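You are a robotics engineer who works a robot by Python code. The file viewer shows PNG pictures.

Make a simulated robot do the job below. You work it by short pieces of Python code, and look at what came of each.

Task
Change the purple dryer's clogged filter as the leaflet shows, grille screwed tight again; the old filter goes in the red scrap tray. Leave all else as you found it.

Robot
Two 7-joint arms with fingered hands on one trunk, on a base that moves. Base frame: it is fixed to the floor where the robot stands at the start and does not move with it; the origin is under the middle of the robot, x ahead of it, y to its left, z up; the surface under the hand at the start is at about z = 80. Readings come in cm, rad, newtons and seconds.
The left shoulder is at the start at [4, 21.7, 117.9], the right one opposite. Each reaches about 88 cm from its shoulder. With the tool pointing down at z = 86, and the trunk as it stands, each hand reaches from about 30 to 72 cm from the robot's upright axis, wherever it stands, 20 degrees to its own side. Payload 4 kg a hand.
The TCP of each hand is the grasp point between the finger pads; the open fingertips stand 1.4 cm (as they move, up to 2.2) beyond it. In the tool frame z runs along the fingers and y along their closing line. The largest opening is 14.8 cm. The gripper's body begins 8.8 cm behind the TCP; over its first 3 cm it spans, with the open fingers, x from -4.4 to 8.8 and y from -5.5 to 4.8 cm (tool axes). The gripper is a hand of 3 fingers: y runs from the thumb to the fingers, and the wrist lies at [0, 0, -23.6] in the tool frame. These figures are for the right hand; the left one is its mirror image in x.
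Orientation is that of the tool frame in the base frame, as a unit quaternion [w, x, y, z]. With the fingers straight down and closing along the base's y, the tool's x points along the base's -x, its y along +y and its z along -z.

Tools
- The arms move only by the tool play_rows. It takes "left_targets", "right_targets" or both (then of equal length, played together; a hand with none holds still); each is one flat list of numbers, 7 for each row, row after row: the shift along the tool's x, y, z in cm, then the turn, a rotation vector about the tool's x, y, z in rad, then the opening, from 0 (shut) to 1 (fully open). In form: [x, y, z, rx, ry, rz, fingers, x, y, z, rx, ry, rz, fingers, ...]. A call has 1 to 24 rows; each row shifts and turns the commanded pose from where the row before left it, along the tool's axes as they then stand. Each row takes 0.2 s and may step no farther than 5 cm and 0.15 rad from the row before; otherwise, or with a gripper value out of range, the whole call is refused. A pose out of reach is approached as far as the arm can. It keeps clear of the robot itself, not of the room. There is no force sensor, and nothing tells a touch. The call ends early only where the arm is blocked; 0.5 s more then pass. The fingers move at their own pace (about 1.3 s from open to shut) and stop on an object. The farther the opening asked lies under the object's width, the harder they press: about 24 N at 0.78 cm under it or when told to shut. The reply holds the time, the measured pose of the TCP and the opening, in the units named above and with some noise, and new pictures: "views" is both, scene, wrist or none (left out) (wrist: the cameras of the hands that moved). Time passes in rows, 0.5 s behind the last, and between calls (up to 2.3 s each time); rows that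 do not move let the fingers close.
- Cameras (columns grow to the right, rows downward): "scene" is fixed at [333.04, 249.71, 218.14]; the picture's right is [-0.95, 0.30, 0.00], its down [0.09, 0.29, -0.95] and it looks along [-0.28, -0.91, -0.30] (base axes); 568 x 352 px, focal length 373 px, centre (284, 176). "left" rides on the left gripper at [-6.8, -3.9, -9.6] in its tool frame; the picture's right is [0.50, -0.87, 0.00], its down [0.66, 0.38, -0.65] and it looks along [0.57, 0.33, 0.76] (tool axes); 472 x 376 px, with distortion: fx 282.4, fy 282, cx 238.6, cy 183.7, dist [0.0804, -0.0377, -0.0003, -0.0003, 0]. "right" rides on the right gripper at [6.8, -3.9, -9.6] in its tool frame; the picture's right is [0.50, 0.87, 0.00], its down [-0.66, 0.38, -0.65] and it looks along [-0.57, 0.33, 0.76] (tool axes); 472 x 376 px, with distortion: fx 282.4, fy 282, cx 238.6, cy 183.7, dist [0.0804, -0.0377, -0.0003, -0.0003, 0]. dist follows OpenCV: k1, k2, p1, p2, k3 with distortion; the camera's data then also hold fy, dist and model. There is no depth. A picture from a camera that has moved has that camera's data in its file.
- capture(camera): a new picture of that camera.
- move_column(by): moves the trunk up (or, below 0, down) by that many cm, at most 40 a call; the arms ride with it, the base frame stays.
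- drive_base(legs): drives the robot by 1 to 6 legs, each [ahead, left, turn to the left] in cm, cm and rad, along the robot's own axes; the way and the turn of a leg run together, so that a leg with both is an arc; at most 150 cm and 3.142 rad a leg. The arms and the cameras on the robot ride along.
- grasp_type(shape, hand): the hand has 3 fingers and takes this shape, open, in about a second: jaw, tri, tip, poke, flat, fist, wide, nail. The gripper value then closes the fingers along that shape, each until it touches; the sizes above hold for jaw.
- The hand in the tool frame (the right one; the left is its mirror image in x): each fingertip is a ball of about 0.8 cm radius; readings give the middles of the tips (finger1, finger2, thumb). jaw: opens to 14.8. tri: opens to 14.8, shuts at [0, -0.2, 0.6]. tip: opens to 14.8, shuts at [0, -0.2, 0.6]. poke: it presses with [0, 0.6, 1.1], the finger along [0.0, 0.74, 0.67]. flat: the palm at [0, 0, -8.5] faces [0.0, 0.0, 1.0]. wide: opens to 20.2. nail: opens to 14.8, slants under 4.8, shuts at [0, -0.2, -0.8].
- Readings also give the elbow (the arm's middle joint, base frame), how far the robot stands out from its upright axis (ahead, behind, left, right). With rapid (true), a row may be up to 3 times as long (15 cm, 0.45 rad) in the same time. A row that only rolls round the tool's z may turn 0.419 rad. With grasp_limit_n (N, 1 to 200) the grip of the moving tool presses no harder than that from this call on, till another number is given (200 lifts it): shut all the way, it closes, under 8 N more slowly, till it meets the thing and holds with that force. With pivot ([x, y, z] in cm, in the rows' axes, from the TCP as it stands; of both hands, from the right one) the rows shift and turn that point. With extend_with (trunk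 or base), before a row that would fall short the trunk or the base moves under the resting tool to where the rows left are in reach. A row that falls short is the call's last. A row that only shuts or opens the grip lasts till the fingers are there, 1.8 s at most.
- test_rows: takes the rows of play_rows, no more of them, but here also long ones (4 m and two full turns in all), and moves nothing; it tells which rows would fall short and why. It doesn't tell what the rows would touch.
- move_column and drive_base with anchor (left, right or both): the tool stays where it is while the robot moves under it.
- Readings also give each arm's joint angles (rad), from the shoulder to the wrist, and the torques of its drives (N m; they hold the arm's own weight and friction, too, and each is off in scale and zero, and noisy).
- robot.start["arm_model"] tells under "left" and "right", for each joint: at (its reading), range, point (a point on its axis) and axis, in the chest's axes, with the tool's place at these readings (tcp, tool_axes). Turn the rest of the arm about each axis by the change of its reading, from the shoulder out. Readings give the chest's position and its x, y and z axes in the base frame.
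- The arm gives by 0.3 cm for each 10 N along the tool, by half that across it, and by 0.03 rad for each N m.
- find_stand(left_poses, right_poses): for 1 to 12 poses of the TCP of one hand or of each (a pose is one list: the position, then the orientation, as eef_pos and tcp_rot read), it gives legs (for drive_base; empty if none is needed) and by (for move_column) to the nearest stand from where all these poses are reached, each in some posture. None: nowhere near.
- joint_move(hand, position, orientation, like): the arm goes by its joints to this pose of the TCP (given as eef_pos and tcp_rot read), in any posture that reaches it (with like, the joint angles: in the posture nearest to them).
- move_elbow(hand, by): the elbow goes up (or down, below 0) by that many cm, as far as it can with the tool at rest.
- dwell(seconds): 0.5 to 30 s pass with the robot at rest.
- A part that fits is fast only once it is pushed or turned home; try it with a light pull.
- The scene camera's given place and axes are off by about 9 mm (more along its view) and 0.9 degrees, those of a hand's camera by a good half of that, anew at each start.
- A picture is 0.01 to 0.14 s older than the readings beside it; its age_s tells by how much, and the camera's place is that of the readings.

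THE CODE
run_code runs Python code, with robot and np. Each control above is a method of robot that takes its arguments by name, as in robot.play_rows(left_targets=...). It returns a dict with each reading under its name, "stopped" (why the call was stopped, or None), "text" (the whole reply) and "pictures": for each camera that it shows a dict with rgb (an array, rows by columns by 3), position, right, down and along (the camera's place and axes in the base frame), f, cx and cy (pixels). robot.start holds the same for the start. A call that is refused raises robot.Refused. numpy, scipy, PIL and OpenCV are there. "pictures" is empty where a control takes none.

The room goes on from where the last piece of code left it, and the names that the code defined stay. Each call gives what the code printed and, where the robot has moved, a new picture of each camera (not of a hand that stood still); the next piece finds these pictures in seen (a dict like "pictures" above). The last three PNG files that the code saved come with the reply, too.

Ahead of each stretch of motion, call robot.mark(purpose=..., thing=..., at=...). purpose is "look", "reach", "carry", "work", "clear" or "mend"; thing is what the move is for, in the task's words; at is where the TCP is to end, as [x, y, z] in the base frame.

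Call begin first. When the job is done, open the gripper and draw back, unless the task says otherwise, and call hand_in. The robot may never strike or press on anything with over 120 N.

Request:
begin()

```text
The code runs in /workdir/runs/start0.
clock: 0.0
left_eef_pos: [45.2, -0.74, 115.9]
left_tcp_rot: [-0.001, -0.001, 1.0, 0.0]
left_opening: 14.8
left_shape: jaw
left_fingertips: [[-7.1, 4.13, 0.57], [7.08, 4.12, 0.62], [0.03, -8.21, 0.57]]
left_joint angles: [2.014, 0.192, -1.501, 1.513, -1.892, 2.159, -0.946]
left_joint torques: [15.9, 2.35, 6.78, -1.61, 0.1, -0.05, -0.19]
left_elbow: [36.8, 25.8, 133.95]
right_eef_pos: [38.64, -44.05, 118.4]
right_tcp_rot: [0.0, 0.0, 1.0, 0.001]
right_opening: 14.79
right_shape: jaw
right_fingertips: [[7.06, 4.09, 0.57], [-7.08, 4.1, 0.59], [-0.01, -8.24, 0.63]]
right_joint angles: [-0.195, 2.208, 0.375, 1.698, -1.576, 1.955, 1.258]
right_joint torques: [8.5, 11.9, 5.08, -3.41, -0.07, -0.08, 0.07]
right_elbow: [11.03, -50.57, 139.55]
trunk travel left (down, up): [-35.0, 15.6]
robot x, y, heading: [-0.07, 0.19, -0.001]
stands out: [54.7, 27.6, 31.6, 58.3]
chest position: [0.43, -0.27, 117.9]
chest axes: [[1.0, 0.0, -0.0039], [0.0, 1.0, 0.0018], [0.0039, -0.0018, 1.0]]
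at 0 s; pictures: scene, right, left
```

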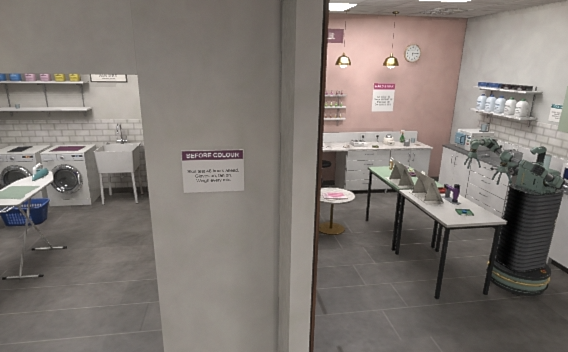

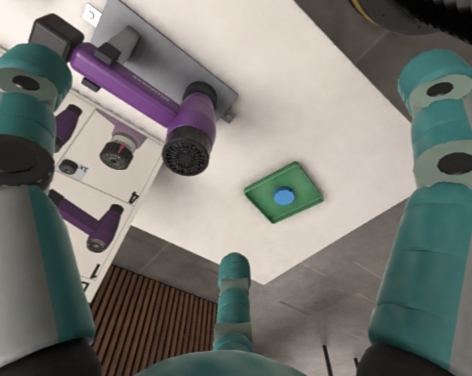

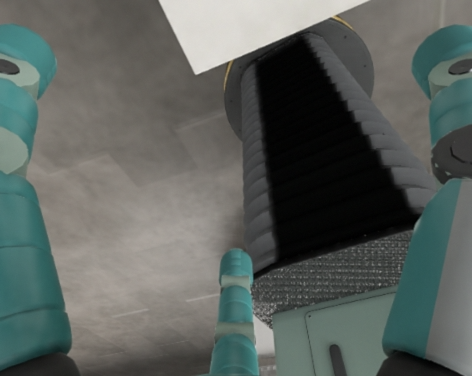

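```python
from PIL import Image
import cv2
print(robot.start.keys())
for k,p in robot.start['pictures'].items():
    print(k,{a:(np.round(b,3).tolist() if not isinstance(b,str) else b) for a,b in p.items() if a!='rgb'})
print(robot.start['arm_model'])
def up(p,name,box=None,s=3):
    im=Image.fromarray(np.asarray(p['rgb']).astype(np.uint8))
    if box: im=im.crop(box)
    im=im.resize((int(im.width*s),int(im.height*s)),Image.BICUBIC); im.save(name)
P=robot.start['pictures']
up(P['scene'],'s.png',(340,120,568,320),5)
up(P['right'],'r.png',None,3)
up(P['left'],'l.png',None,2)
```

```text
dict_keys(['stopped', 'text', 'clock', 'left_eef_pos', 'left_tcp_rot', 'left_opening', 'left_shape', 'left_fingertips', 'left_joint angles', 'left_joint torques', 'left_elbow', 'right_eef_pos', 'right_tcp_rot', 'right_opening', 'right_shape', 'right_fingertips', 'right_joint angles', 'right_joint torques', 'right_elbow', 'trunk travel left (down, up)', 'robot x, y, heading', 'stands out', 'chest position', 'chest axes', 'pictures', 'arm_model'])
scene {'position': [333.04, 249.71, 218.14], 'right': [-0.954, 0.298, 0.0], 'down': [0.09, 0.289, -0.953], 'along': [-0.285, -0.91, -0.302], 'f': 373.4, 'cx': 284.0, 'cy': 176.0, 'age_s': 0.048}
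right {'position': [31.97, -48.08, 128.06], 'right': [-0.499, 0.867, 0.0], 'down': [0.655, 0.377, 0.656], 'along': [0.568, 0.327, -0.755], 'f': 282.4, 'cx': 238.6, 'cy': 183.7, 'fy': 282.0, 'dist': [0.08, -0.038, -0.0, -0.0, 0.0], 'model': 'radial', 'age_s': 0.017}
left {'position': [52.12, -4.57, 125.45], 'right': [-0.499, -0.866, 0.002], 'down': [-0.654, 0.378, 0.655], 'along': [-0.569, 0.326, -0.755], 'f': 282.4, 'cx': 238.6, 'cy': 183.7, 'fy': 282.0, 'dist': [0.08, -0.038, -0.0, -0.0, 0.0], 'model': 'radial', 'age_s': 0.025}
{'left': {'at': [2.01463, 0.19146, -1.50133, 1.5139, -1.89246, 2.15897, -0.94614], 'range': [[-1.15192, 2.96706], [-0.40143, 2.56563], [-2.56563, 2.56563], [0.03491, 2.51327], [-2.86234, 2.86234], [-2.86234, 2.86234], [-3.00197, 3.00197]], 'point': [[3.54, 14.85, 0.07], [3.54, 21.87, 0.06], [13.24, 23.96, 4.71], [36.29, 25.9, 16.01], [40.62, 18.05, 18.77], [44.23, -0.21, 22.0], [44.26, -0.23, 16.5]], 'axis': [[0.0, -1.0, 0.0018], [-0.433, 0.0016, 0.9014], [-0.8849, -0.1911, -0.4247], [0.4438, -0.0698, -0.8934], [-0.1911, 0.9666, -0.1705], [0.5022, 0.7051, 0.5007], [-0.0062, 0.0036, 1.0]], 'slides': [False, False, False, False, False, False, False], 'tcp': [44.38, -0.29, -1.57], 'tool_axes': [[-1.0, -0.0016, -0.0062], [-0.0016, 1.0, -0.0036], [0.0062, -0.0036, -1.0]]}, 'right': {'at': [-0.19495, 2.20871, 0.37612, 1.69786, -1.57533, 1.95494, 1.25908], 'range': [[-1.15192, 2.96706], [-0.40143, 2.56563], [-2.56563, 2.56563], [0.03491, 2.51327], [-2.86234, 2.86234], [-2.86234, 2.86234], [-3.00197, 3.00197]], 'point': [[3.54, -14.43, 0.12], [3.54, -21.44, 0.13], [4.78, -30.24, 6.56], [10.59, -50.09, 21.88], [19.71, -49.56, 24.0], [37.6, -43.54, 24.71], [37.65, -43.56, 19.21]], 'axis': [[0.0, -1.0, 0.0018], [-0.9818, 0.0003, 0.1899], [0.1131, -0.8023, 0.5861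], [-0.2187, 0.5553, 0.8024], [0.9471, 0.3188, 0.0374], [0.271, 0.8224, -0.5002], [0.0079, -0.0026, -1.0]], 'slides': [False, False, False, False, False, False, False], 'tcp': [37.79, -43.6, 1.14], 'tool_axes': [[-1.0, 0.0019, -0.0079], [0.0019, 1.0, -0.0026], [0.0079, -0.0026, -1.0]]}}
at 0 s; pictures: s.png, r.png, l.png
```

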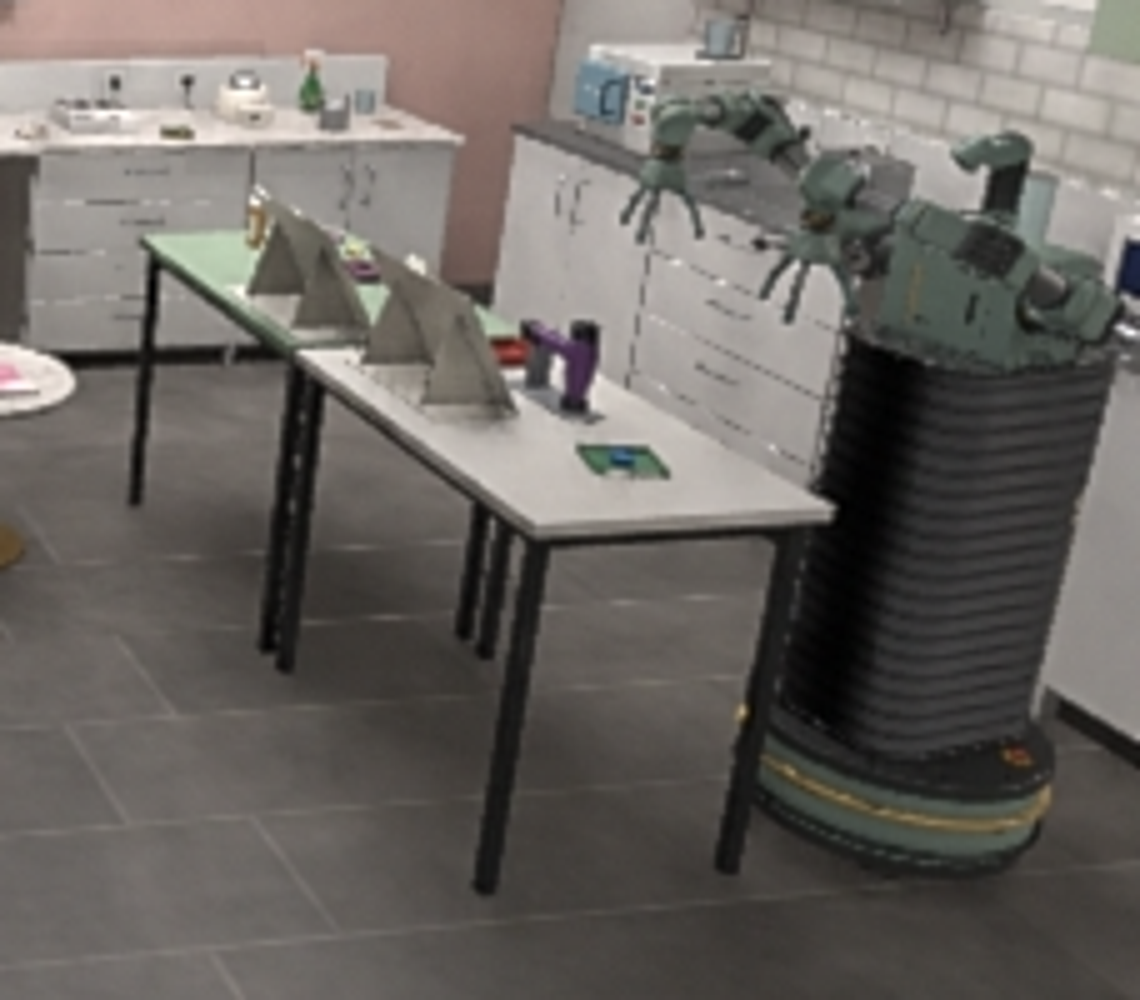

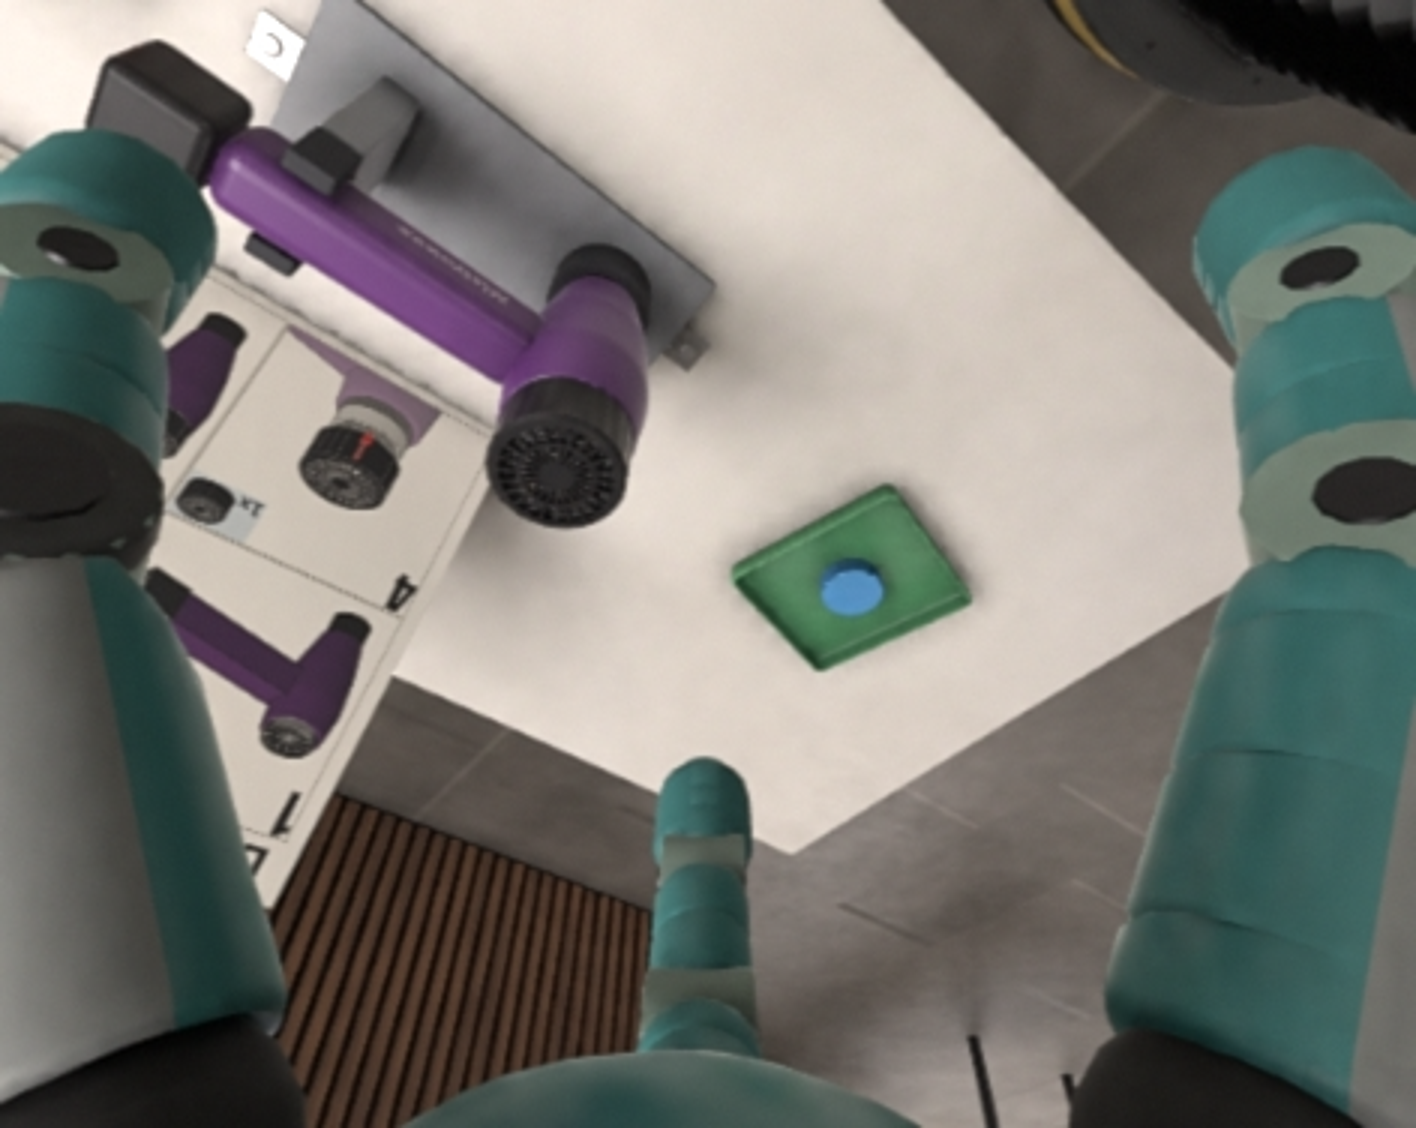

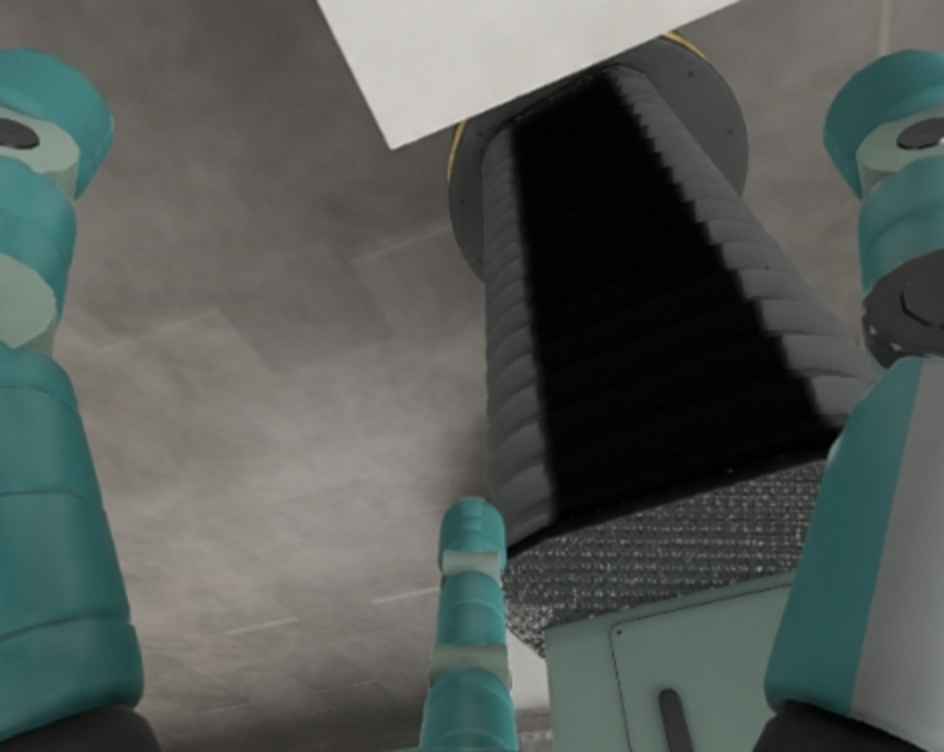

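```python
from scipy.spatial.transform import Rotation as Rot
def ray(p,u,v):
    f=p['f']; fy=p.get('fy',f)
    if 'dist' in p:
        K=np.array([[f,0,p['cx']],[0,fy,p['cy']],[0,0,1.]])
        x,y=cv2.undistortPoints(np.array([[[u,v]]],float),K,np.array(p['dist'],float)).ravel()
    else: x,y=(u-p['cx'])/f,(v-p['cy'])/f
    d=x*np.array(p['right'])+y*np.array(p['down'])+np.array(p['along'])
    return np.array(p['position'],float),d/np.linalg.norm(d)
def onz(p,u,v,z):
    o,d=ray(p,u,v); return o+d*(z-o[2])/d[2]
def proj(p,X):
    X=np.atleast_2d(np.array(X,float))-np.array(p['position'])
    c=np.stack([X@np.array(p['right']),X@np.array(p['down']),X@np.array(p['along'])],1)
    x=c[:,0]/c[:,2]; y=c[:,1]/c[:,2]
    if 'dist' in p:
        k1,k2,p1,p2,k3=p['dist']; r2=x*x+y*y; s=1+k1*r2+k2*r2*r2+k3*r2**3
        x,y=x*s+2*p1*x*y+p2*(r2+2*x*x), y*s+p1*(r2+2*y*y)+2*p2*x*y
        bad=(c[:,2]<=0)|(r2>1.8)
    else: bad=c[:,2]<=0
    uv=np.stack([p['f']*x+p['cx'],p.get('fy',p['f'])*y+p['cy']],1); uv[bad]=-1e4
    return uv
def tri(*obs):
    A=np.zeros((3,3)); b=np.zeros(3); R=[]
    for p,u,v in obs:
        o,d=ray(p,u,v); M=np.eye(3)-np.outer(d,d); A+=M; b+=M@o; R.append((o,M))
    X=np.linalg.solve(A,b); return X,[float(np.linalg.norm(M@(X-o))) for o,M in R]
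def topview(p,z,x0,x1,y0,y1,s,name):
    # picture up = +x, picture left = +y
    xs=np.arange(x1,x0,-1/s); ys=np.arange(y1,y0,-1/s)
    Y,X=np.meshgrid(ys,xs); uv=proj(p,np.stack([X.ravel(),Y.ravel(),np.full(X.size,z)],1))
    im=cv2.remap(np.asarray(p['rgb']).astype(np.uint8),uv[:,0].reshape(X.shape).astype(np.float32),uv[:,1].reshape(X.shape).astype(np.float32),cv2.INTER_CUBIC)
    im=np.ascontiguousarray(im)
    step=10 if s<20 else (5 if s<50 else 1)
    for x in range(int(np.ceil(x0/step))*step,int(x1)+1,step):
        r=int((x1-x)*s); cv2.line(im,(0,r),(12,r),(255,0,0),1); cv2.putText(im,str(x),(14,r+4),0,0.45,(255,0,0),1)
    for y in range(int(np.ceil(y0/step))*step,int(y1)+1,step):
        c=int((y1-y)*s); cv2.line(im,(c,0),(c,12),(255,0,0),1); cv2.putText(im,str(y),(c-12,26),0,0.45,(255,0,0),1)
    Image.fromarray(im).save(name)
S0=P['scene']; R0=P['right']; L0=P['left']
def sc(u,v): return (S0,340+u/5,120+v/5)
def rr(u,v): return (R0,u/3,v/3)
print('filter',tri(sc(622,457),rr(853,590)))
print('grille',tri(sc(585,325),rr(556,470)))
print('corner far-left',tri(sc(535,527),rr(793,853)))
print('corner near-left',tri(sc(835,507),(L0,392/2,149/2)))
print('nozzle',tri(sc(575,408),rr(603,285)))
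print('handle end',tri(sc(527,327),rr(160,100)))
for n,q in dict(red=(510,352),e1a=(515,415),e1b=(365,365),tabfar=(300,352),green=(143,238),e2a=(370,330),e2b=(248,293)).items():
    print(n,onz(*sc(*q),80))
topview(R0,80,10,110,-70,30,10,'t.png')
```

```text
filter (array([ 68.49282011, -14.52054448,  77.34763189]), [0.47475475022842306, 0.4747547502284457])
grille (array([ 56.57623055, -42.47982663,  94.02078735]), [0.38611168382155264, 0.38611168382158084])
corner far-left (array([105.67450145,   4.84923221,  76.73960614]), [0.2532017834146884, 0.253201783414687])
corner near-left (array([40.78373577, 10.164282  , 74.22395461]), [1.4159734321520003, 1.4159734321519981])
nozzle (array([ 55.4273745 , -42.74401035,  75.4331871 ]), [0.14175990392693594, 0.1417599039269292])
handle end (array([ 52.37638136, -63.37371384,  86.45576042]), [0.5512578553222808, 0.5512578553222658])
red [ 54.05479891 -64.8334269   80.        ]
e1a [ 78.40367248 -33.66682766  80.        ]
e1b [ 89.27173707 -67.25453562  80.        ]
tabfar [ 97.77886974 -78.50865232  80.        ]
green [  85.79206296 -167.50847673   80.        ]
e2a [ 74.19859536 -86.46878764  80.        ]
e2b [  85.45410395 -118.29391286   80.        ]
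at 0 s; pictures: t.png
```

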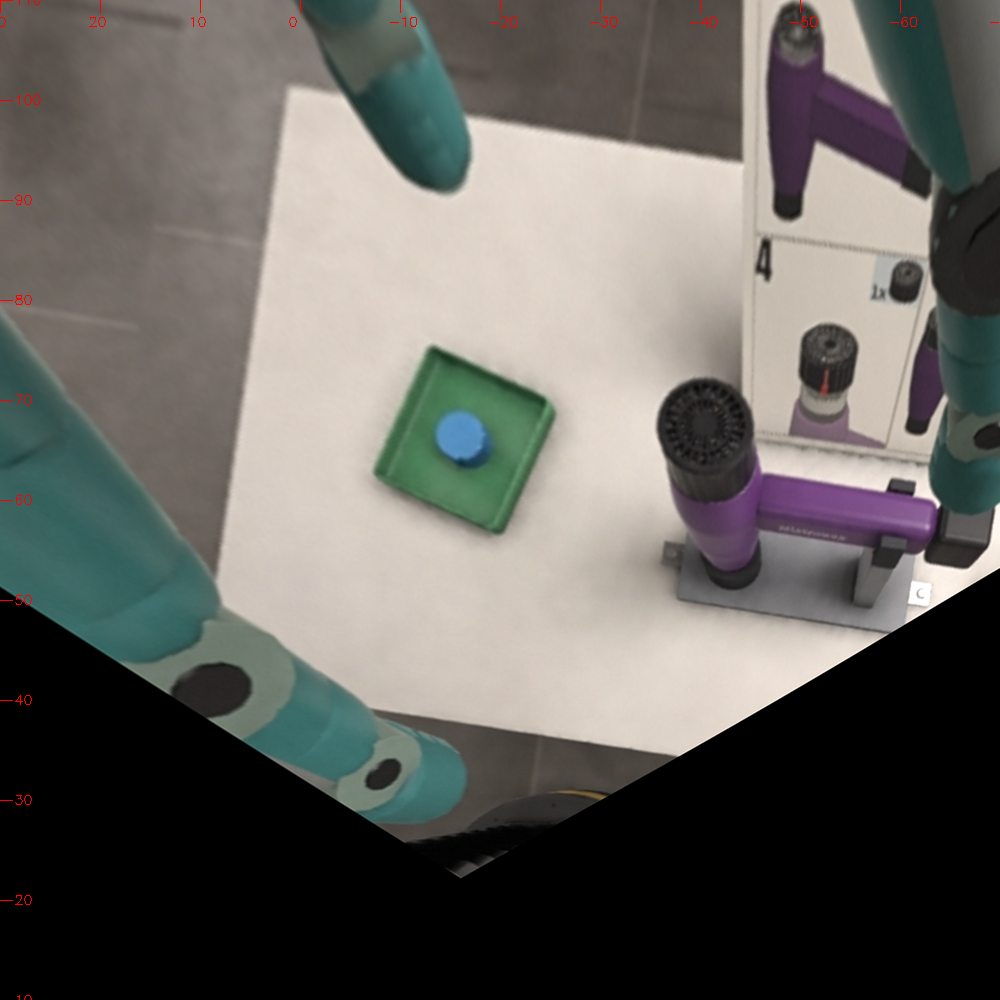

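```python
from scipy.optimize import least_squares
def q2R(q): return Rot.from_quat([q[1],q[2],q[3],q[0]]).as_matrix()
def R2q(R):
    q=Rot.from_matrix(R).as_quat(); return [q[3],q[0],q[1],q[2]]
ims=[np.asarray(robot.capture(camera='scene')['pictures']['scene']['rgb']).astype(float) for i in range(6)]
Savg=dict(S0); Savg['rgb']=np.mean(ims,0)
st=robot.start
tipsR=[np.array(st['right_eef_pos'])+q2R(st['right_tcp_rot'])@np.array(t) for t in st['right_fingertips']]
tipsL=[np.array(st['left_eef_pos'])+q2R(st['left_tcp_rot'])@np.array(t) for t in st['left_fingertips']]
print((proj(S0,tipsR)-[340,120])*5+2); print((proj(S0,tipsL)-[340,120])*5+2)
K=[onz(*rr(793,853),80),onz(L0,196,74.5,80),onz(*rr(853,590),81.5)]
print(K,(proj(S0,K)-[340,120])*5+2)
up(Savg,'s.png',(380,150,480,225),12)
up(Savg,'s2.png',(455,130,535,195),12)
```

```text
[[711.70097176 207.18703453]
 [655.24867726 212.84057608]
 [638.14372784 195.33106991]]
[[805.36335518 290.78441609]
 [866.77973206 283.68231366]
 [780.7134659  267.82732285]]
[array([101.21609149,   1.36300486,  80.        ]), array([41.08060988,  9.42591937, 80.        ]), array([ 65.18933427, -16.96468515,  81.5       ])] [[545.1895497  500.60012326]
 [846.82211437 477.50613626]
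 [634.56781969 432.83476986]]
at 0 s; pictures: s.png, s2.png
```

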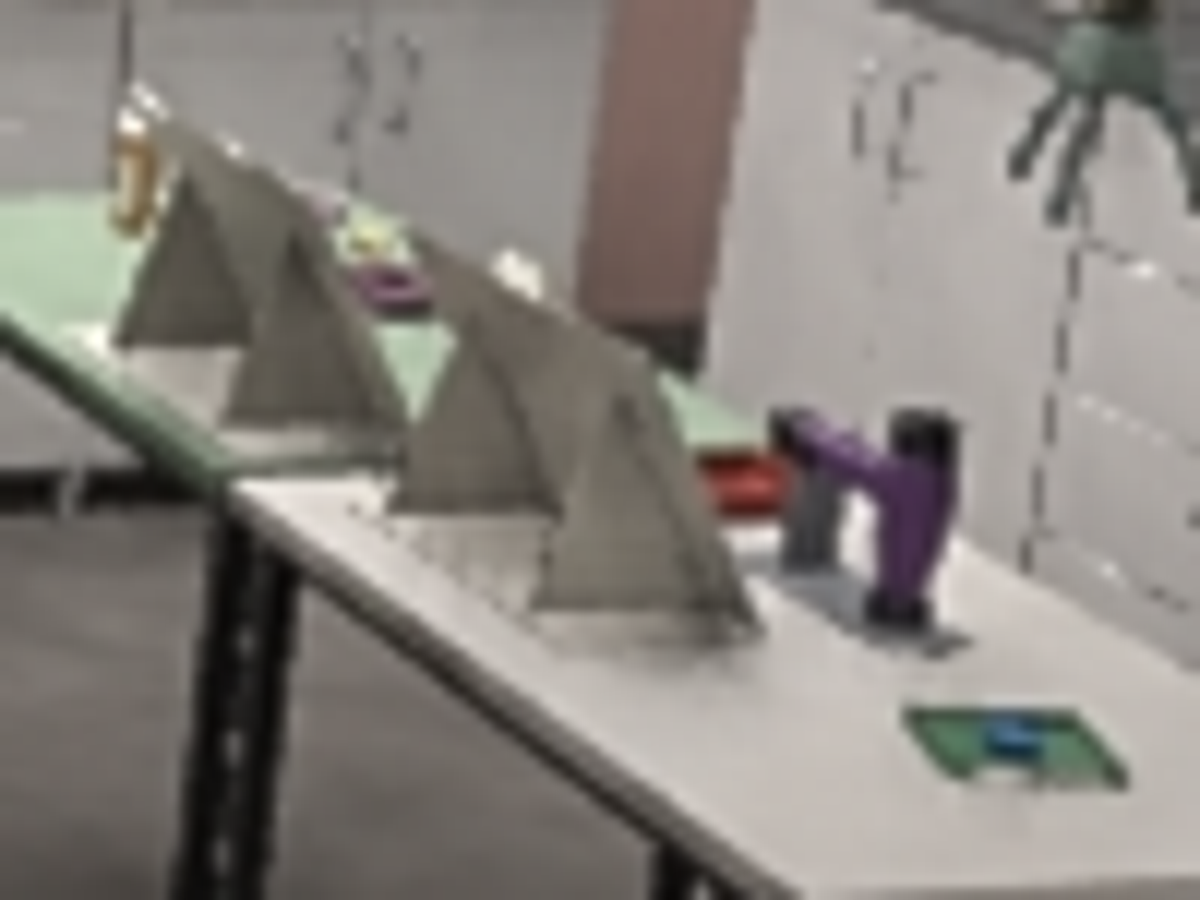

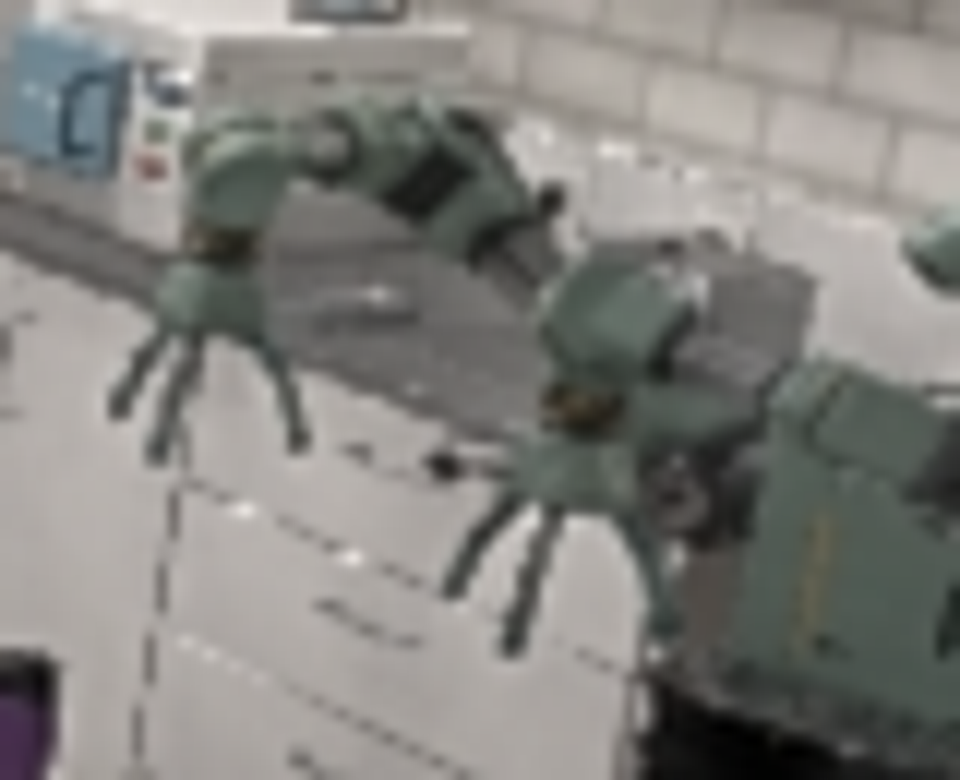

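```python
def s2(u,v): return [455+u/8-0.5,130+v/8-0.5]
def s1(u,v): return [380+u/12-0.5,150+v/12-0.5]
pts=tipsR+tipsL
uv=[s2(298,438),s2(157,452),s2(118,405),s2(513,645),s2(662,625),s2(452,588)]
def adj(p,w,t=np.zeros(3)):
    q=dict(p); Rw=Rot.from_rotvec(w).as_matrix()
    for k in('right','down','along'): q[k]=Rw@np.array(p[k])
    q['position']=np.array(p['position'])+t; return q
r=least_squares(lambda w:np.r_[(proj(adj(S0,w),pts)-uv).ravel(),w*20],np.zeros(3))
print(r.x,r.fun.round(2)); SC=adj(S0,r.x)
def sc(u,v): return (SC,340+u/5-.5,120+v/5-.5)
def rr(u,v): return (R0,u/3-.5,v/3-.5)
print('filter',tri(sc(622,457),rr(853,590)))
print('grille',tri((SC,*s1(922,418)),rr(556,470)))
print('corner far-left',tri(sc(535,527),rr(793,853)))
print('corner near-left',tri(sc(835,507),(L0,392/2,149/2)))
for n,q in dict(red=(750,500),e1a=(765,632),e1b=(535,605),e1c=(390,510),tabfar=(228,482),e2a=(410,430),e2b=(222,422),e2c=(115,345)).items():
    print(n,onz(SC,*s1(*q),80))
print('top left corner',tri((SC,*s1(645,352)),rr(270,915)))
```

```text
[-0.06647564  0.01861734  0.02541536] [  2.19   3.71   8.26   3.04   9.52   5.35  -4.81  -5.04 -10.79  -3.91
  -2.44  -2.64  -1.33   0.37   0.51]
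filter (array([ 60.34797271, -32.79458753,  96.96342717]), [8.207017307161362, 8.20701730716133])
grille (array([ 52.12621297, -52.95281666, 114.32904905]), [11.204676595229515, 11.204676595229486])
corner far-left (array([ 94.7156848 , -13.98373814,  90.88347171]), [8.980965530781276, 8.980965530781278])
corner near-left (array([49.04186303,  0.42250171, 99.964423  ]), [3.939758098591688, 3.9397580985917093])
red [  -2.60745343 -155.52655588   80.        ]
e1a [  28.36702329 -113.98537946   80.        ]
e1b [  44.98104827 -128.33128995   80.        ]
e1c [  38.36247159 -163.19705265   80.        ]
tabfar [  49.19090559 -178.23987429   80.        ]
e2a [  15.85531397 -192.16951237   80.        ]
e2b [  35.13732449 -201.56981208   80.        ]
e2c [  27.01273193 -238.70246277   80.        ]
top left corner (array([ 84.46428816, -52.8651408 , 116.80365822]), [12.619707927534247, 12.619707927534234])
at 0 s; pictures: none, as the robot has not moved
```

```python
def s2(u,v): return [455+u/12-0.5,130+v/12-0.5]
uv=[s2(298,438),s2(157,452),s2(118,405),s2(513,645),s2(662,625),s2(452,588)]
r=least_squares(lambda w:np.r_[(proj(adj(S0,w),pts)-uv).ravel(),w*20],np.zeros(3))
print(r.x,r.fun.round(2)); SC=adj(S0,r.x)
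print('filter',tri(sc(622,457),rr(853,590)))
print('grille',tri((SC,*s1(922,418)),rr(556,470)))
print('corner far-left',tri(sc(535,527),rr(793,853)))
print('corner near-left',tri(sc(835,507),(L0,392/2,149/2)))
for n,q in dict(red=(750,500),e1a=(765,632),e1b=(535,605),e1c=(390,510),tabfar=(228,482),e2a=(410,430),e2b=(222,422),e2c=(115,345)).items():
    print(n,onz(SC,*s1(*q),80))
print('top left corner',tri((SC,*s1(645,352)),rr(270,915)))
```

```text
[ 7.40189566e-05  1.75959109e-02 -1.62158203e-03] [-0.39  0.07  0.13 -0.15  0.03  0.23  0.07 -0.23 -0.14  0.21  0.32 -0.13
  0.    0.35 -0.03]
filter (array([ 64.80188102, -16.86777884,  81.5174767 ]), [0.4259233852447864, 0.42592338524479134])
grille (array([ 53.17398059, -43.51054062,  98.92070487]), [0.1197606739061739, 0.11976067390620379])
corner far-left (array([100.8458863 ,   1.78271921,  79.66382572]), [0.7236433925771895, 0.7236433925771562])
corner near-left (array([40.57636967,  9.943633  , 79.54167865]), [0.5074084967917324, 0.5074084967917392])
red [ 42.57089914 -73.7583846   80.        ]
e1a [ 65.00636398 -44.66116408  80.        ]
e1b [ 80.31081052 -55.46927169  80.        ]
e1c [ 77.51195439 -80.11879782  80.        ]
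tabfar [ 87.6914368 -90.8609987  80.       ]
e2a [ 61.20090427 -99.6890369   80.        ]
e2b [  77.86027438 -106.55643324   80.        ]
e2c [  74.13031072 -131.27362422   80.        ]
top left corner (array([ 80.64912479, -46.17642474, 106.41333595]), [0.2818847963710487, 0.28188479637108077])
at 0 s; pictures: none, as the robot has not moved
```

```python
AM=robot.start['arm_model']
def fk(hand,q,full=False):
    m=AM[hand]; R=np.eye(3); t=np.zeros(3); P_=[]
    for i in range(7):
        a=np.array(m['axis'][i]); a=a/np.linalg.norm(a); p=np.array(m['point'][i])
        P_.append(R@p+t)
        Ri=Rot.from_rotvec(a*(q[i]-m['at'][i])).as_matrix()
        t=R@(p-Ri@p)+t; R=R@Ri
    T=np.array(m['tool_axes']).T
    if full: return R@np.array(m['tcp'])+t,R@T,P_
    return R@np.array(m['tcp'])+t,R@T
def Rz(a): return Rot.from_rotvec([0,0,a]).as_matrix()
RD=np.diag([-1.,1,-1])
def down(yaw): return Rz(yaw)@RD
def pose(p,R): return list(map(float,p))+list(map(float,R2q(R)))
def ik(hand,p,R,base,zc,q0):
    Rb=Rz(base[2]); c=np.array([base[0],base[1],zc])+Rb@np.array([0.5,-0.45,0])
    pc=Rb.T@(np.array(p)-c); Rc=Rb.T@R
    rg=np.array(AM[hand]['range'])
    def f(q):
        a,b=fk(hand,q); return np.r_[a-pc,30*Rot.from_matrix(b@Rc.T).as_rotvec(),0.05*(q-q0)]
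    r=least_squares(f,np.clip(q0,rg[:,0]+.06,rg[:,1]-.06),bounds=(rg[:,0]+.05,rg[:,1]-.05))
    return r.x.round(2),round(float(np.linalg.norm(r.fun[:6])),2)
qL=np.array(st['left_joint angles']); qR=np.array(st['right_joint angles'])
for base in [(7,-20,-0.12),(5,-22,-0.12),(6,-24,-0.05)]:
  for zc in (117.9,110):
    print(base,zc)
    print(' L grille',ik('left',[53.2,-43.5,97],down(0),base,zc,qL),ik('left',[53.2,-43.5,107],down(0),base,zc,qL))
    print(' R old',ik('right',[53.2,-43.5,96],down(0),base,zc,qR))
    print(' R new',ik('right',[65,-17,82],down(0),base,zc,qR))
    print(' R red',ik('right',[42,-78,86],down(0),base,zc,qR))
def campose(hand,p,R):
    s=1 if hand=='right' else -1
    c=dict(R0); c['position']=np.array(p)+R@np.array([6.8*s,-3.9,-9.6])
    R00=q2R(st[hand+'_tcp_rot']); C=P[hand]
    for k in('right','down','along'): c[k]=R@R00.T@np.array(C[k])
    return c
board=[[65,-44.7,80.5],[59.5,-90,80.5],[76,-91.5,109],[81.5,-46.3,109]]
def preview(hand,p,R,name,extra=[]):
    c=campose(hand,p,R); im=np.ascontiguousarray(np.asarray(P[hand]['rgb']).astype(np.uint8)).copy()
    b=np.array(board); 
    for i in range(4):
        L=proj(c,np.linspace(b[i],b[(i+1)%4],30))
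        for u,v in L: cv2.circle(im,(int(u),int(v)),2,(255,0,0),-1)
    for u,v in proj(c,[[53.2,-43.5,99],[42,-78,81],[65,-17,81.5]]+extra): cv2.circle(im,(int(u),int(v)),5,(255,255,0),-1)
    Image.fromarray(im).save(name)
base=(6,-21,-0.12)
preview('right',np.array([base[0],base[1],0])+Rz(base[2])@np.array([38.7,-44.2,118.4]),down(base[2]),'p1.png')
```

```text
(7, -20, -0.12) 117.9
 L grille (array([ 1.65, -0.29, -1.62,  1.  , -2.06,  1.89, -0.77]), 0.0) (array([ 1.85, -0.32, -1.59,  0.89, -1.98,  2.04, -0.91]), 0.0)
 R old (array([-1.1 ,  2.52,  0.95,  1.88, -1.66,  1.31,  2.16]), 2.16)
 R new (array([-1.1 ,  2.52,  0.86,  2.06, -1.67,  0.72,  2.57]), 29.37)
 R red (array([-0.98,  1.96,  0.41,  1.59, -1.63,  1.16,  1.33]), 0.0)
(7, -20, -0.12) 110
 L grille (array([ 1.81, -0.31, -1.59,  0.93, -1.99,  2.  , -0.87]), 0.0) (array([ 2.  , -0.35, -1.57,  0.74, -1.95,  2.19, -1.09]), 0.55)
 R old (array([-1.1 ,  2.52,  1.18,  1.79, -1.72,  1.66,  2.01]), 0.53)
 R new (array([-1.1 ,  2.52,  0.99,  2.02, -1.63,  0.86,  2.5 ]), 26.29)
 R red (array([-0.71,  1.95,  0.35,  1.62, -1.68,  1.4 ,  1.24]), 0.0)
(5, -22, -0.12) 117.9
 L grille (array([ 1.65, -0.24, -1.63,  1.01, -2.06,  1.88, -0.81]), 0.0) (array([ 1.85, -0.27, -1.6 ,  0.9 , -1.98,  2.04, -0.96]), 0.0)
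 R old (array([-1.1 ,  2.52,  0.96,  1.87, -1.65,  1.29,  2.17]), 4.3)
 R new (array([-1.1 ,  2.52,  0.87,  2.04, -1.66,  0.71,  2.56]), 31.57)
 R red (array([-1.03,  2.02,  0.46,  1.59, -1.61,  1.13,  1.39]), 0.0)
(5, -22, -0.12) 110
 L grille (array([ 1.8 , -0.26, -1.6 ,  0.93, -1.99,  2.  , -0.92]), 0.0) (array([ 2.  , -0.34, -1.63,  0.67, -1.93,  2.2 , -1.19]), 0.0)
 R old (array([-1.1 ,  2.52,  1.19,  1.78, -1.7 ,  1.61,  2.03]), 2.75)
 R new (array([-1.1 ,  2.52,  0.99,  2.01, -1.62,  0.84,  2.5 ]), 28.55)
 R red (array([-0.79,  2.01,  0.41,  1.62, -1.64,  1.36,  1.3 ]), 0.0)
(6, -24, -0.05) 117.9
 L grille (array([ 1.65, -0.26, -1.62,  1.07, -2.06,  1.88, -0.8 ]), 0.0) (array([ 1.85, -0.28, -1.58,  0.97, -1.97,  2.03, -0.94]), 0.0)
 R old (array([-1.1 ,  2.52,  0.96,  1.91, -1.67,  1.31,  2.26]), 2.35)
 R new (array([-1.1 ,  2.52,  0.86,  2.04, -1.66,  0.72,  2.62]), 29.86)
 R red (array([-0.86,  1.88,  0.35,  1.73, -1.76,  1.19,  1.49]), 0.0)
(6, -24, -0.05) 110
 L grille (array([ 1.81, -0.28, -1.59,  1.  , -1.99,  1.99, -0.9 ]), 0.0) (array([ 2.01, -0.34, -1.6 ,  0.76, -1.92,  2.18, -1.15]), 0.0)
 R old (array([-1.1 ,  2.52,  1.19,  1.82, -1.72,  1.66,  2.11]), 0.73)
 R new (array([-1.1 ,  2.52,  0.98,  2.  , -1.62,  0.86,  2.55]), 26.79)
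 R red (array([-0.56,  1.86,  0.28,  1.77, -1.8 ,  1.47,  1.38]), 0.0)
at 0 s; pictures: p1.png
```

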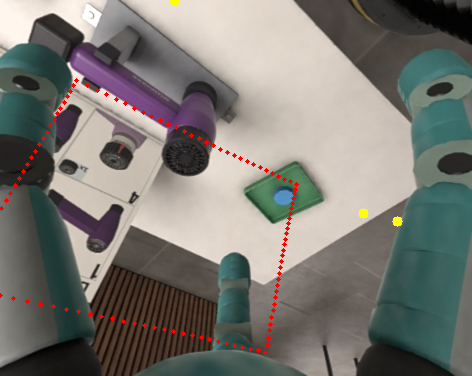

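```python
for base in [(7,-20,-0.12),(7,-16,-0.12),(7,-20,0),(7,-22,0.1)]:
  for zc in (117.9,110):
    print(base,zc)
    print(' L grille',ik('left',[53.2,-43.5,97],down(0),base,zc,qL),ik('left',[53.2,-43.5,107],down(0),base,zc,qL))
    print(' R old',ik('right',[53.2,-43.5,96],down(0),base,zc,qL))
    print(' R new',ik('right',[65,-17,82],down(0),base,zc,qL))
    print(' R red',ik('right',[42,-78,86],down(0),base,zc,qL))
print(robot.find_stand(left_poses=[pose([53.2,-43.5,97],down(0)),pose([53.2,-43.5,107],down(0))],right_poses=[pose([53.2,-43.5,96],down(0)),pose([65,-17,82],down(0)),pose([42,-78,86],down(0))])['text'])
```

```text
(7, -20, -0.12) 117.9
 L grille (array([ 1.65, -0.29, -1.62,  1.  , -2.06,  1.89, -0.77]), 0.0) (array([ 1.85, -0.32, -1.59,  0.89, -1.98,  2.04, -0.91]), 0.0)
 R old (array([ 1.24,  0.58, -1.04,  1.82, -2.81,  2.58,  1.52]), 0.0)
 R new (array([ 1.28, -0.27, -1.38,  0.61, -2.51,  1.8 ,  1.75]), 0.0)
 R red (array([ 1.39,  1.35, -1.63,  1.59, -2.09,  1.6 ,  1.21]), 0.0)
(7, -20, -0.12) 110
 L grille (array([ 1.81, -0.31, -1.59,  0.93, -1.99,  2.  , -0.87]), 0.0) (array([ 2.  , -0.35, -1.57,  0.74, -1.95,  2.19, -1.09]), 0.55)
 R old (array([ 1.43,  0.57, -1.04,  1.77, -2.81,  2.77,  1.4 ]), 0.0)
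 R new (array([ 1.38, -0.23, -1.29,  0.75, -2.6 ,  2.02,  1.72]), 0.0)
 R red (array([ 1.57,  1.38, -1.59,  1.62, -2.17,  1.88,  1.09]), 0.0)
(7, -16, -0.12) 117.9
 L grille (array([ 1.62, -0.35, -1.57,  0.92, -2.12,  1.88, -0.78]), 1.82) (array([ 1.84, -0.35, -1.57,  0.87, -1.97,  1.98, -0.86]), 2.37)
 R old (array([ 1.23,  0.66, -1.  ,  1.8 , -2.81,  2.58,  1.43]), 0.0)
 R new (array([ 1.23, -0.14, -1.27,  0.79, -2.67,  1.91,  1.72]), 0.0)
 R red (array([ 1.4 ,  1.34, -1.64,  1.43, -2.05,  1.6 ,  1.07]), 0.0)
(7, -16, -0.12) 110
 L grille (array([ 1.8 , -0.35, -1.57,  0.89, -2.  ,  1.95, -0.84]), 2.19) (array([ 2.  , -0.35, -1.57,  0.79, -1.88,  2.06, -0.97]), 3.4)
 R old (array([ 1.42,  0.65, -1.03,  1.76, -2.81,  2.77,  1.31]), 0.0)
 R new (array([ 1.33, -0.12, -1.22,  0.9 , -2.72,  2.12,  1.67]), 0.0)
 R red (array([ 1.58,  1.37, -1.6 ,  1.47, -2.16,  1.88,  0.95]), 0.0)
(7, -20, 0) 117.9
 L grille (array([ 1.63, -0.35, -1.57,  1.03, -2.11,  1.86, -0.78]), 2.3) (array([ 1.86, -0.35, -1.57,  0.98, -1.92,  1.93, -0.86]), 2.75)
 R old (array([ 1.18,  0.74, -0.96,  1.93, -2.81,  2.62,  1.56]), 0.0)
 R new (array([ 1.19, -0.07, -1.19,  0.89, -2.77,  1.99,  1.79]), 0.0)
 R red (array([ 1.58,  1.54, -1.86,  1.66, -2.04,  1.54,  1.24]), 0.0)
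(7, -20, 0) 110
 L grille (array([ 1.81, -0.35, -1.57,  1.  , -1.96,  1.91, -0.84]), 2.6) (array([ 2.02, -0.35, -1.57,  0.89, -1.81,  2.01, -0.96]), 3.63)
 R old (array([ 1.39,  0.73, -0.99,  1.89, -2.8 ,  2.81,  1.44]), 0.0)
 R new (array([ 1.3 , -0.05, -1.15,  0.99, -2.81,  2.2 ,  1.73]), 0.0)
 R red (array([ 1.74,  1.57, -1.77,  1.69, -2.17,  1.88,  1.09]), 0.0)
(7, -22, 0.1) 117.9
 L grille (array([ 1.63, -0.35, -1.57,  1.12, -2.09,  1.81, -0.76]), 3.75) (array([ 1.87, -0.35, -1.57,  1.07, -1.87,  1.86, -0.83]), 4.09)
 R old (array([ 2.21,  0.55, -2.52,  2.4 , -2.16,  1.04, -2.95]), 11.37)
 R new (array([ 1.83, -0.03, -2.52,  1.63, -1.85,  0.65, -2.95]), 10.34)
 R red (array([ 1.28,  0.99, -2.52,  0.08, -2.81, -2.04, -1.77]), 14.76)
(7, -22, 0.1) 110
 L grille (array([ 1.82, -0.35, -1.57,  1.09, -1.91,  1.85, -0.81]), 3.98) (array([ 2.05, -0.35, -1.57,  0.98, -1.74,  1.93, -0.94]), 4.82)
 R old (array([ 2.41,  0.51, -2.52,  2.46, -2.01,  1.  , -2.95]), 13.75)
 R new (array([ 2.01, -0.02, -2.52,  1.75, -1.75,  0.62, -2.95]), 11.44)
 R red (array([ 1.79,  1.05, -2.52,  2.46, -2.81,  1.61, -2.95]), 31.8)
legs: [[7.5, -22.5, 0.0]]
by: 0.0
at 0 s; pictures: scene
```

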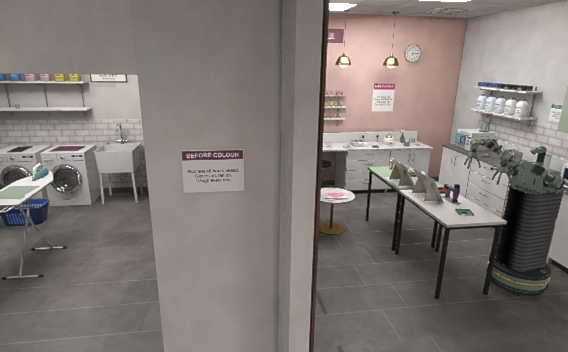

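```python
robot.mark(purpose='reach',thing='purple dryer and its leaflet',at=[51.8,-27.3,115.9])
r=robot.drive_base(legs=[[8.3,-20.7,-0.12]])
print(r['text'])
R1=robot.capture(camera='right')['pictures']['right']
up(R1,'r.png',None,3)
```

```text
clock: 2.5
left_eef_pos: [51.89, -26.73, 115.83]
left_tcp_rot: [-0.001, 0.06, 0.998, -0.001]
left_opening: 14.8
left_shape: jaw
left_fingertips: [[-7.1, 4.13, 0.57], [7.08, 4.12, 0.62], [0.03, -8.21, 0.57]]
left_joint angles: [2.016, 0.194, -1.501, 1.515, -1.892, 2.159, -0.946]
left_joint torques: [16.14, 1.45, 6.38, -1.35, 0.06, 0.01, -0.19]
left_elbow: [46.26, 0.29, 133.5]
right_eef_pos: [40.01, -69.03, 118.61]
right_tcp_rot: [-0.001, 0.061, 0.998, 0.0]
right_opening: 14.79
right_shape: jaw
right_fingertips: [[7.06, 4.09, 0.57], [-7.08, 4.1, 0.59], [-0.01, -8.24, 0.63]]
right_joint angles: [-0.195, 2.21, 0.377, 1.698, -1.574, 1.957, 1.26]
right_joint torques: [8.23, 11.59, 5.0, -3.5, -0.04, -0.09, 0.03]
right_elbow: [12.06, -72.23, 139.72]
trunk travel left (down, up): [-35.0, 15.6]
robot x, y, heading: [6.92, -20.66, -0.121]
stands out: [54.7, 27.6, 31.7, 58.2]
chest position: [7.45, -20.93, 117.86]
chest axes: [[0.9927, -0.1205, -0.0036], [0.1205, 0.9927, 0.001], [0.0034, -0.0014, 1.0]]
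at 3 s; pictures: scene, right, left, r.png
```

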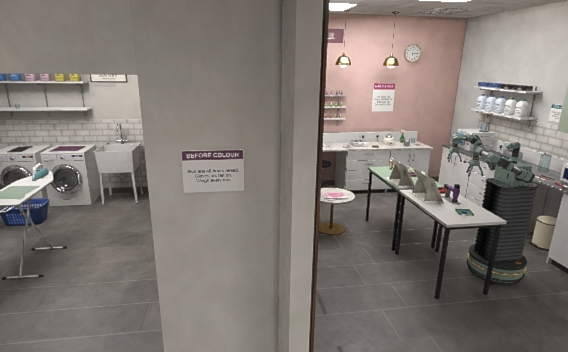

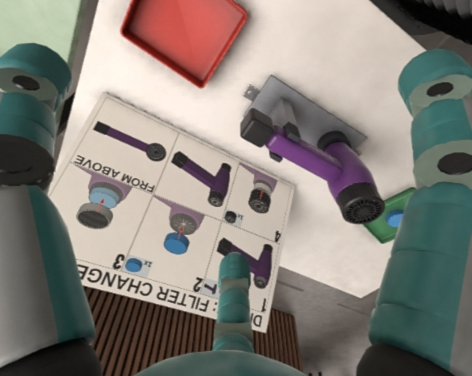

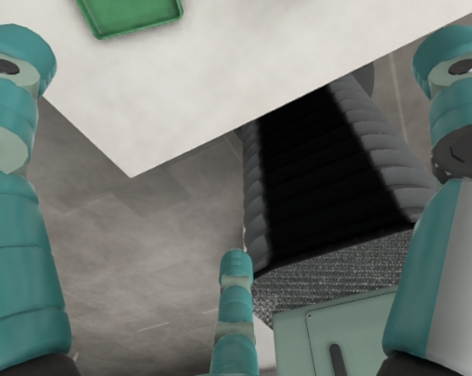

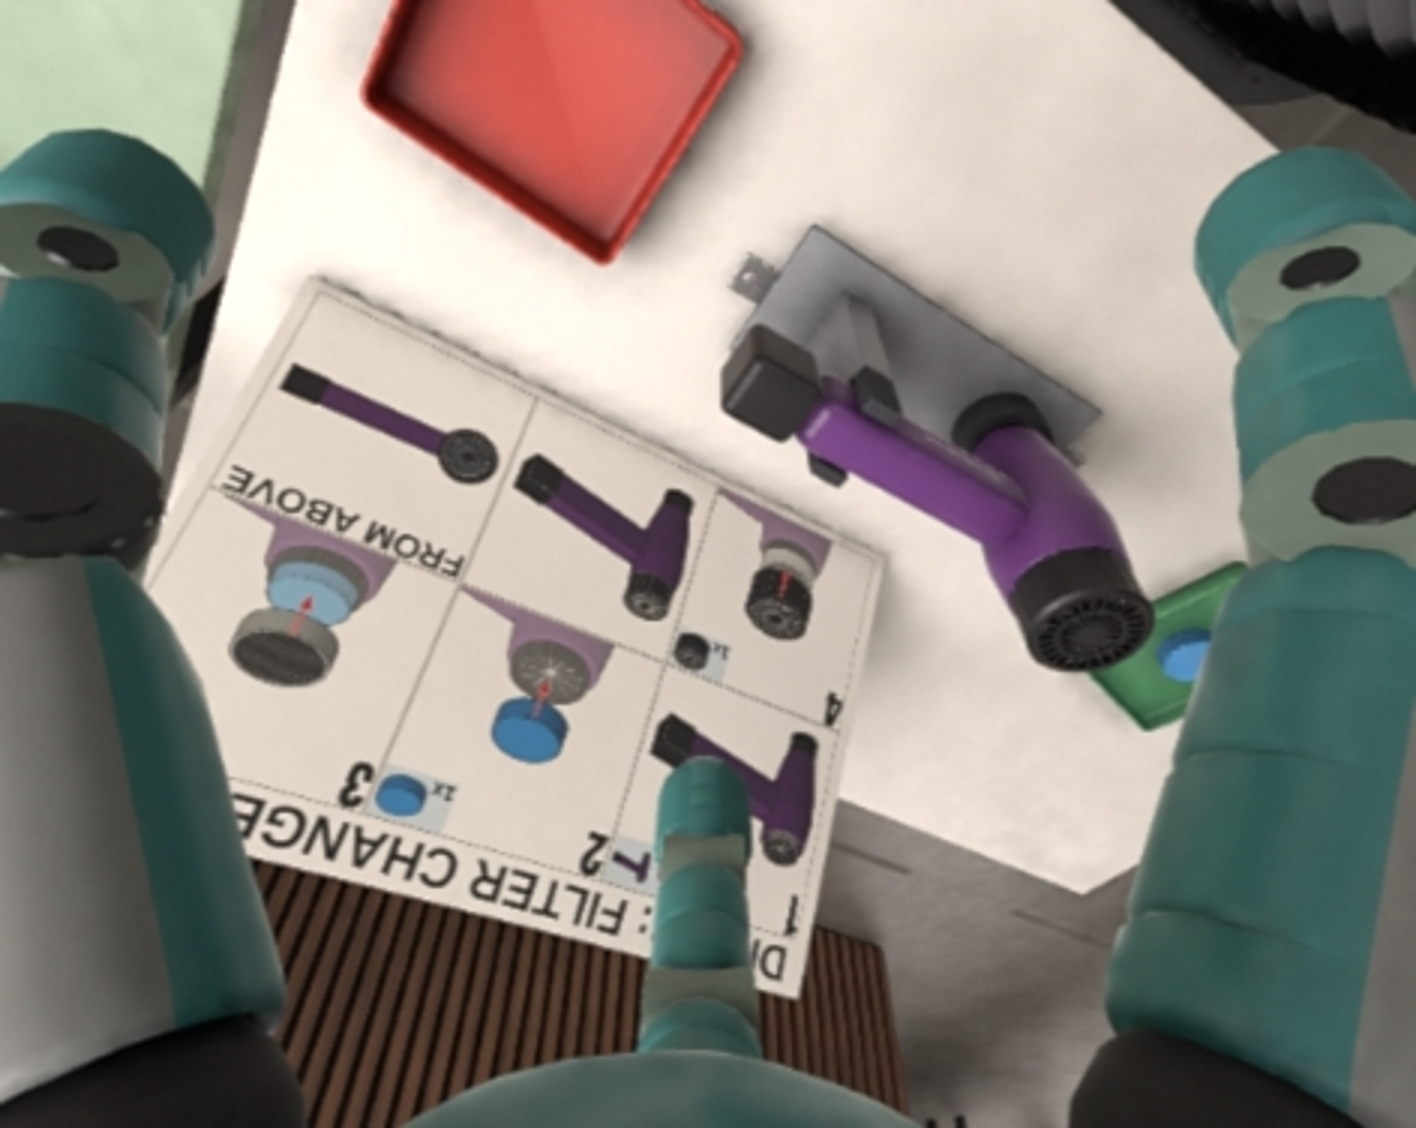

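```python
def cap(cam,n=5):
    ps=[robot.capture(camera=cam)['pictures'][cam] for i in range(n)]
    p=dict(ps[-1]); p['rgb']=np.mean([np.asarray(q['rgb']).astype(float) for q in ps],0)
    for k in('position','right','down','along'): p[k]=np.mean([q[k] for q in ps],0)
    return p
R1=cap('right',8)
def r1(u,v): return (R1,u/3-.5,v/3-.5)
A=onz(*r1(888,552),80.2); B=onz(*r1(315,277),80.2)
C,e=tri(r1(797,997),rr(270,915)); print(A,B,C,e)
print('grille',tri(r1(1090,630),rr(556,470)))
print('plate corner',tri(r1(1101,411),rr(714,286)))
print('far corner',tri(r1(1083,893),rr(793,853)))
print('tray corner',tri(r1(1146,728),rr(820,668)))
print('red',[onz(*r1(*q),83).round(1) for q in[(365,95),(605,262),(742,48)]])
ex=(B-A)/np.linalg.norm(B-A); ey=np.array([80.3,-46.3,107])-A; ey-=ex*(ey@ex); H=np.linalg.norm(ey); ey/=H
def plane_view(p,O,ex,ey,w,h,s,name):
    a,b=np.meshgrid(np.arange(w[0],w[1],1/s),np.arange(h[1],h[0],-1/s))
    X=O+a.reshape(-1,1)*ex+b.reshape(-1,1)*ey; uv=proj(p,X)
    im=cv2.remap(np.asarray(p['rgb']).astype(np.float32),uv[:,0].reshape(a.shape).astype(np.float32),uv[:,1].reshape(a.shape).astype(np.float32),cv2.INTER_LANCZOS4)
    Image.fromarray(np.clip(im,0,255).astype(np.uint8)).save(name)
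plane_view(R1,A,ex,ey,(-2,46),(-2,34),32,'leaf.png')
up(R1,'z.png',(60,170,210,270),9)
```

```text
[ 66.22272268 -44.10338677  80.2       ] [ 60.95498831 -85.37175286  80.2       ] [ 81.43524744 -46.31392703 106.34010204] [0.018874981569087908, 0.01887498156908796]
grille (array([ 53.53982453, -43.57202647,  98.98553641]), [0.25103307498258953, 0.2510330749826197])
plate corner (array([ 50.24598632, -37.81931632,  80.32252889]), [0.11643614321405879, 0.11643614321406479])
far corner (array([101.29383721,   1.14552423,  80.11386977]), [0.23629525739027712, 0.23629525739029858])
tray corner (array([ 74.04660216, -14.12901041,  81.43186045]), [0.22420344212052096, 0.22420344212051366])
red [array([ 49.2, -83.3,  83. ]), array([ 52.3, -70.5,  83. ]), array([ 40.3, -67.7,  83. ])]
at 3 s; pictures: leaf.png, z.png
```

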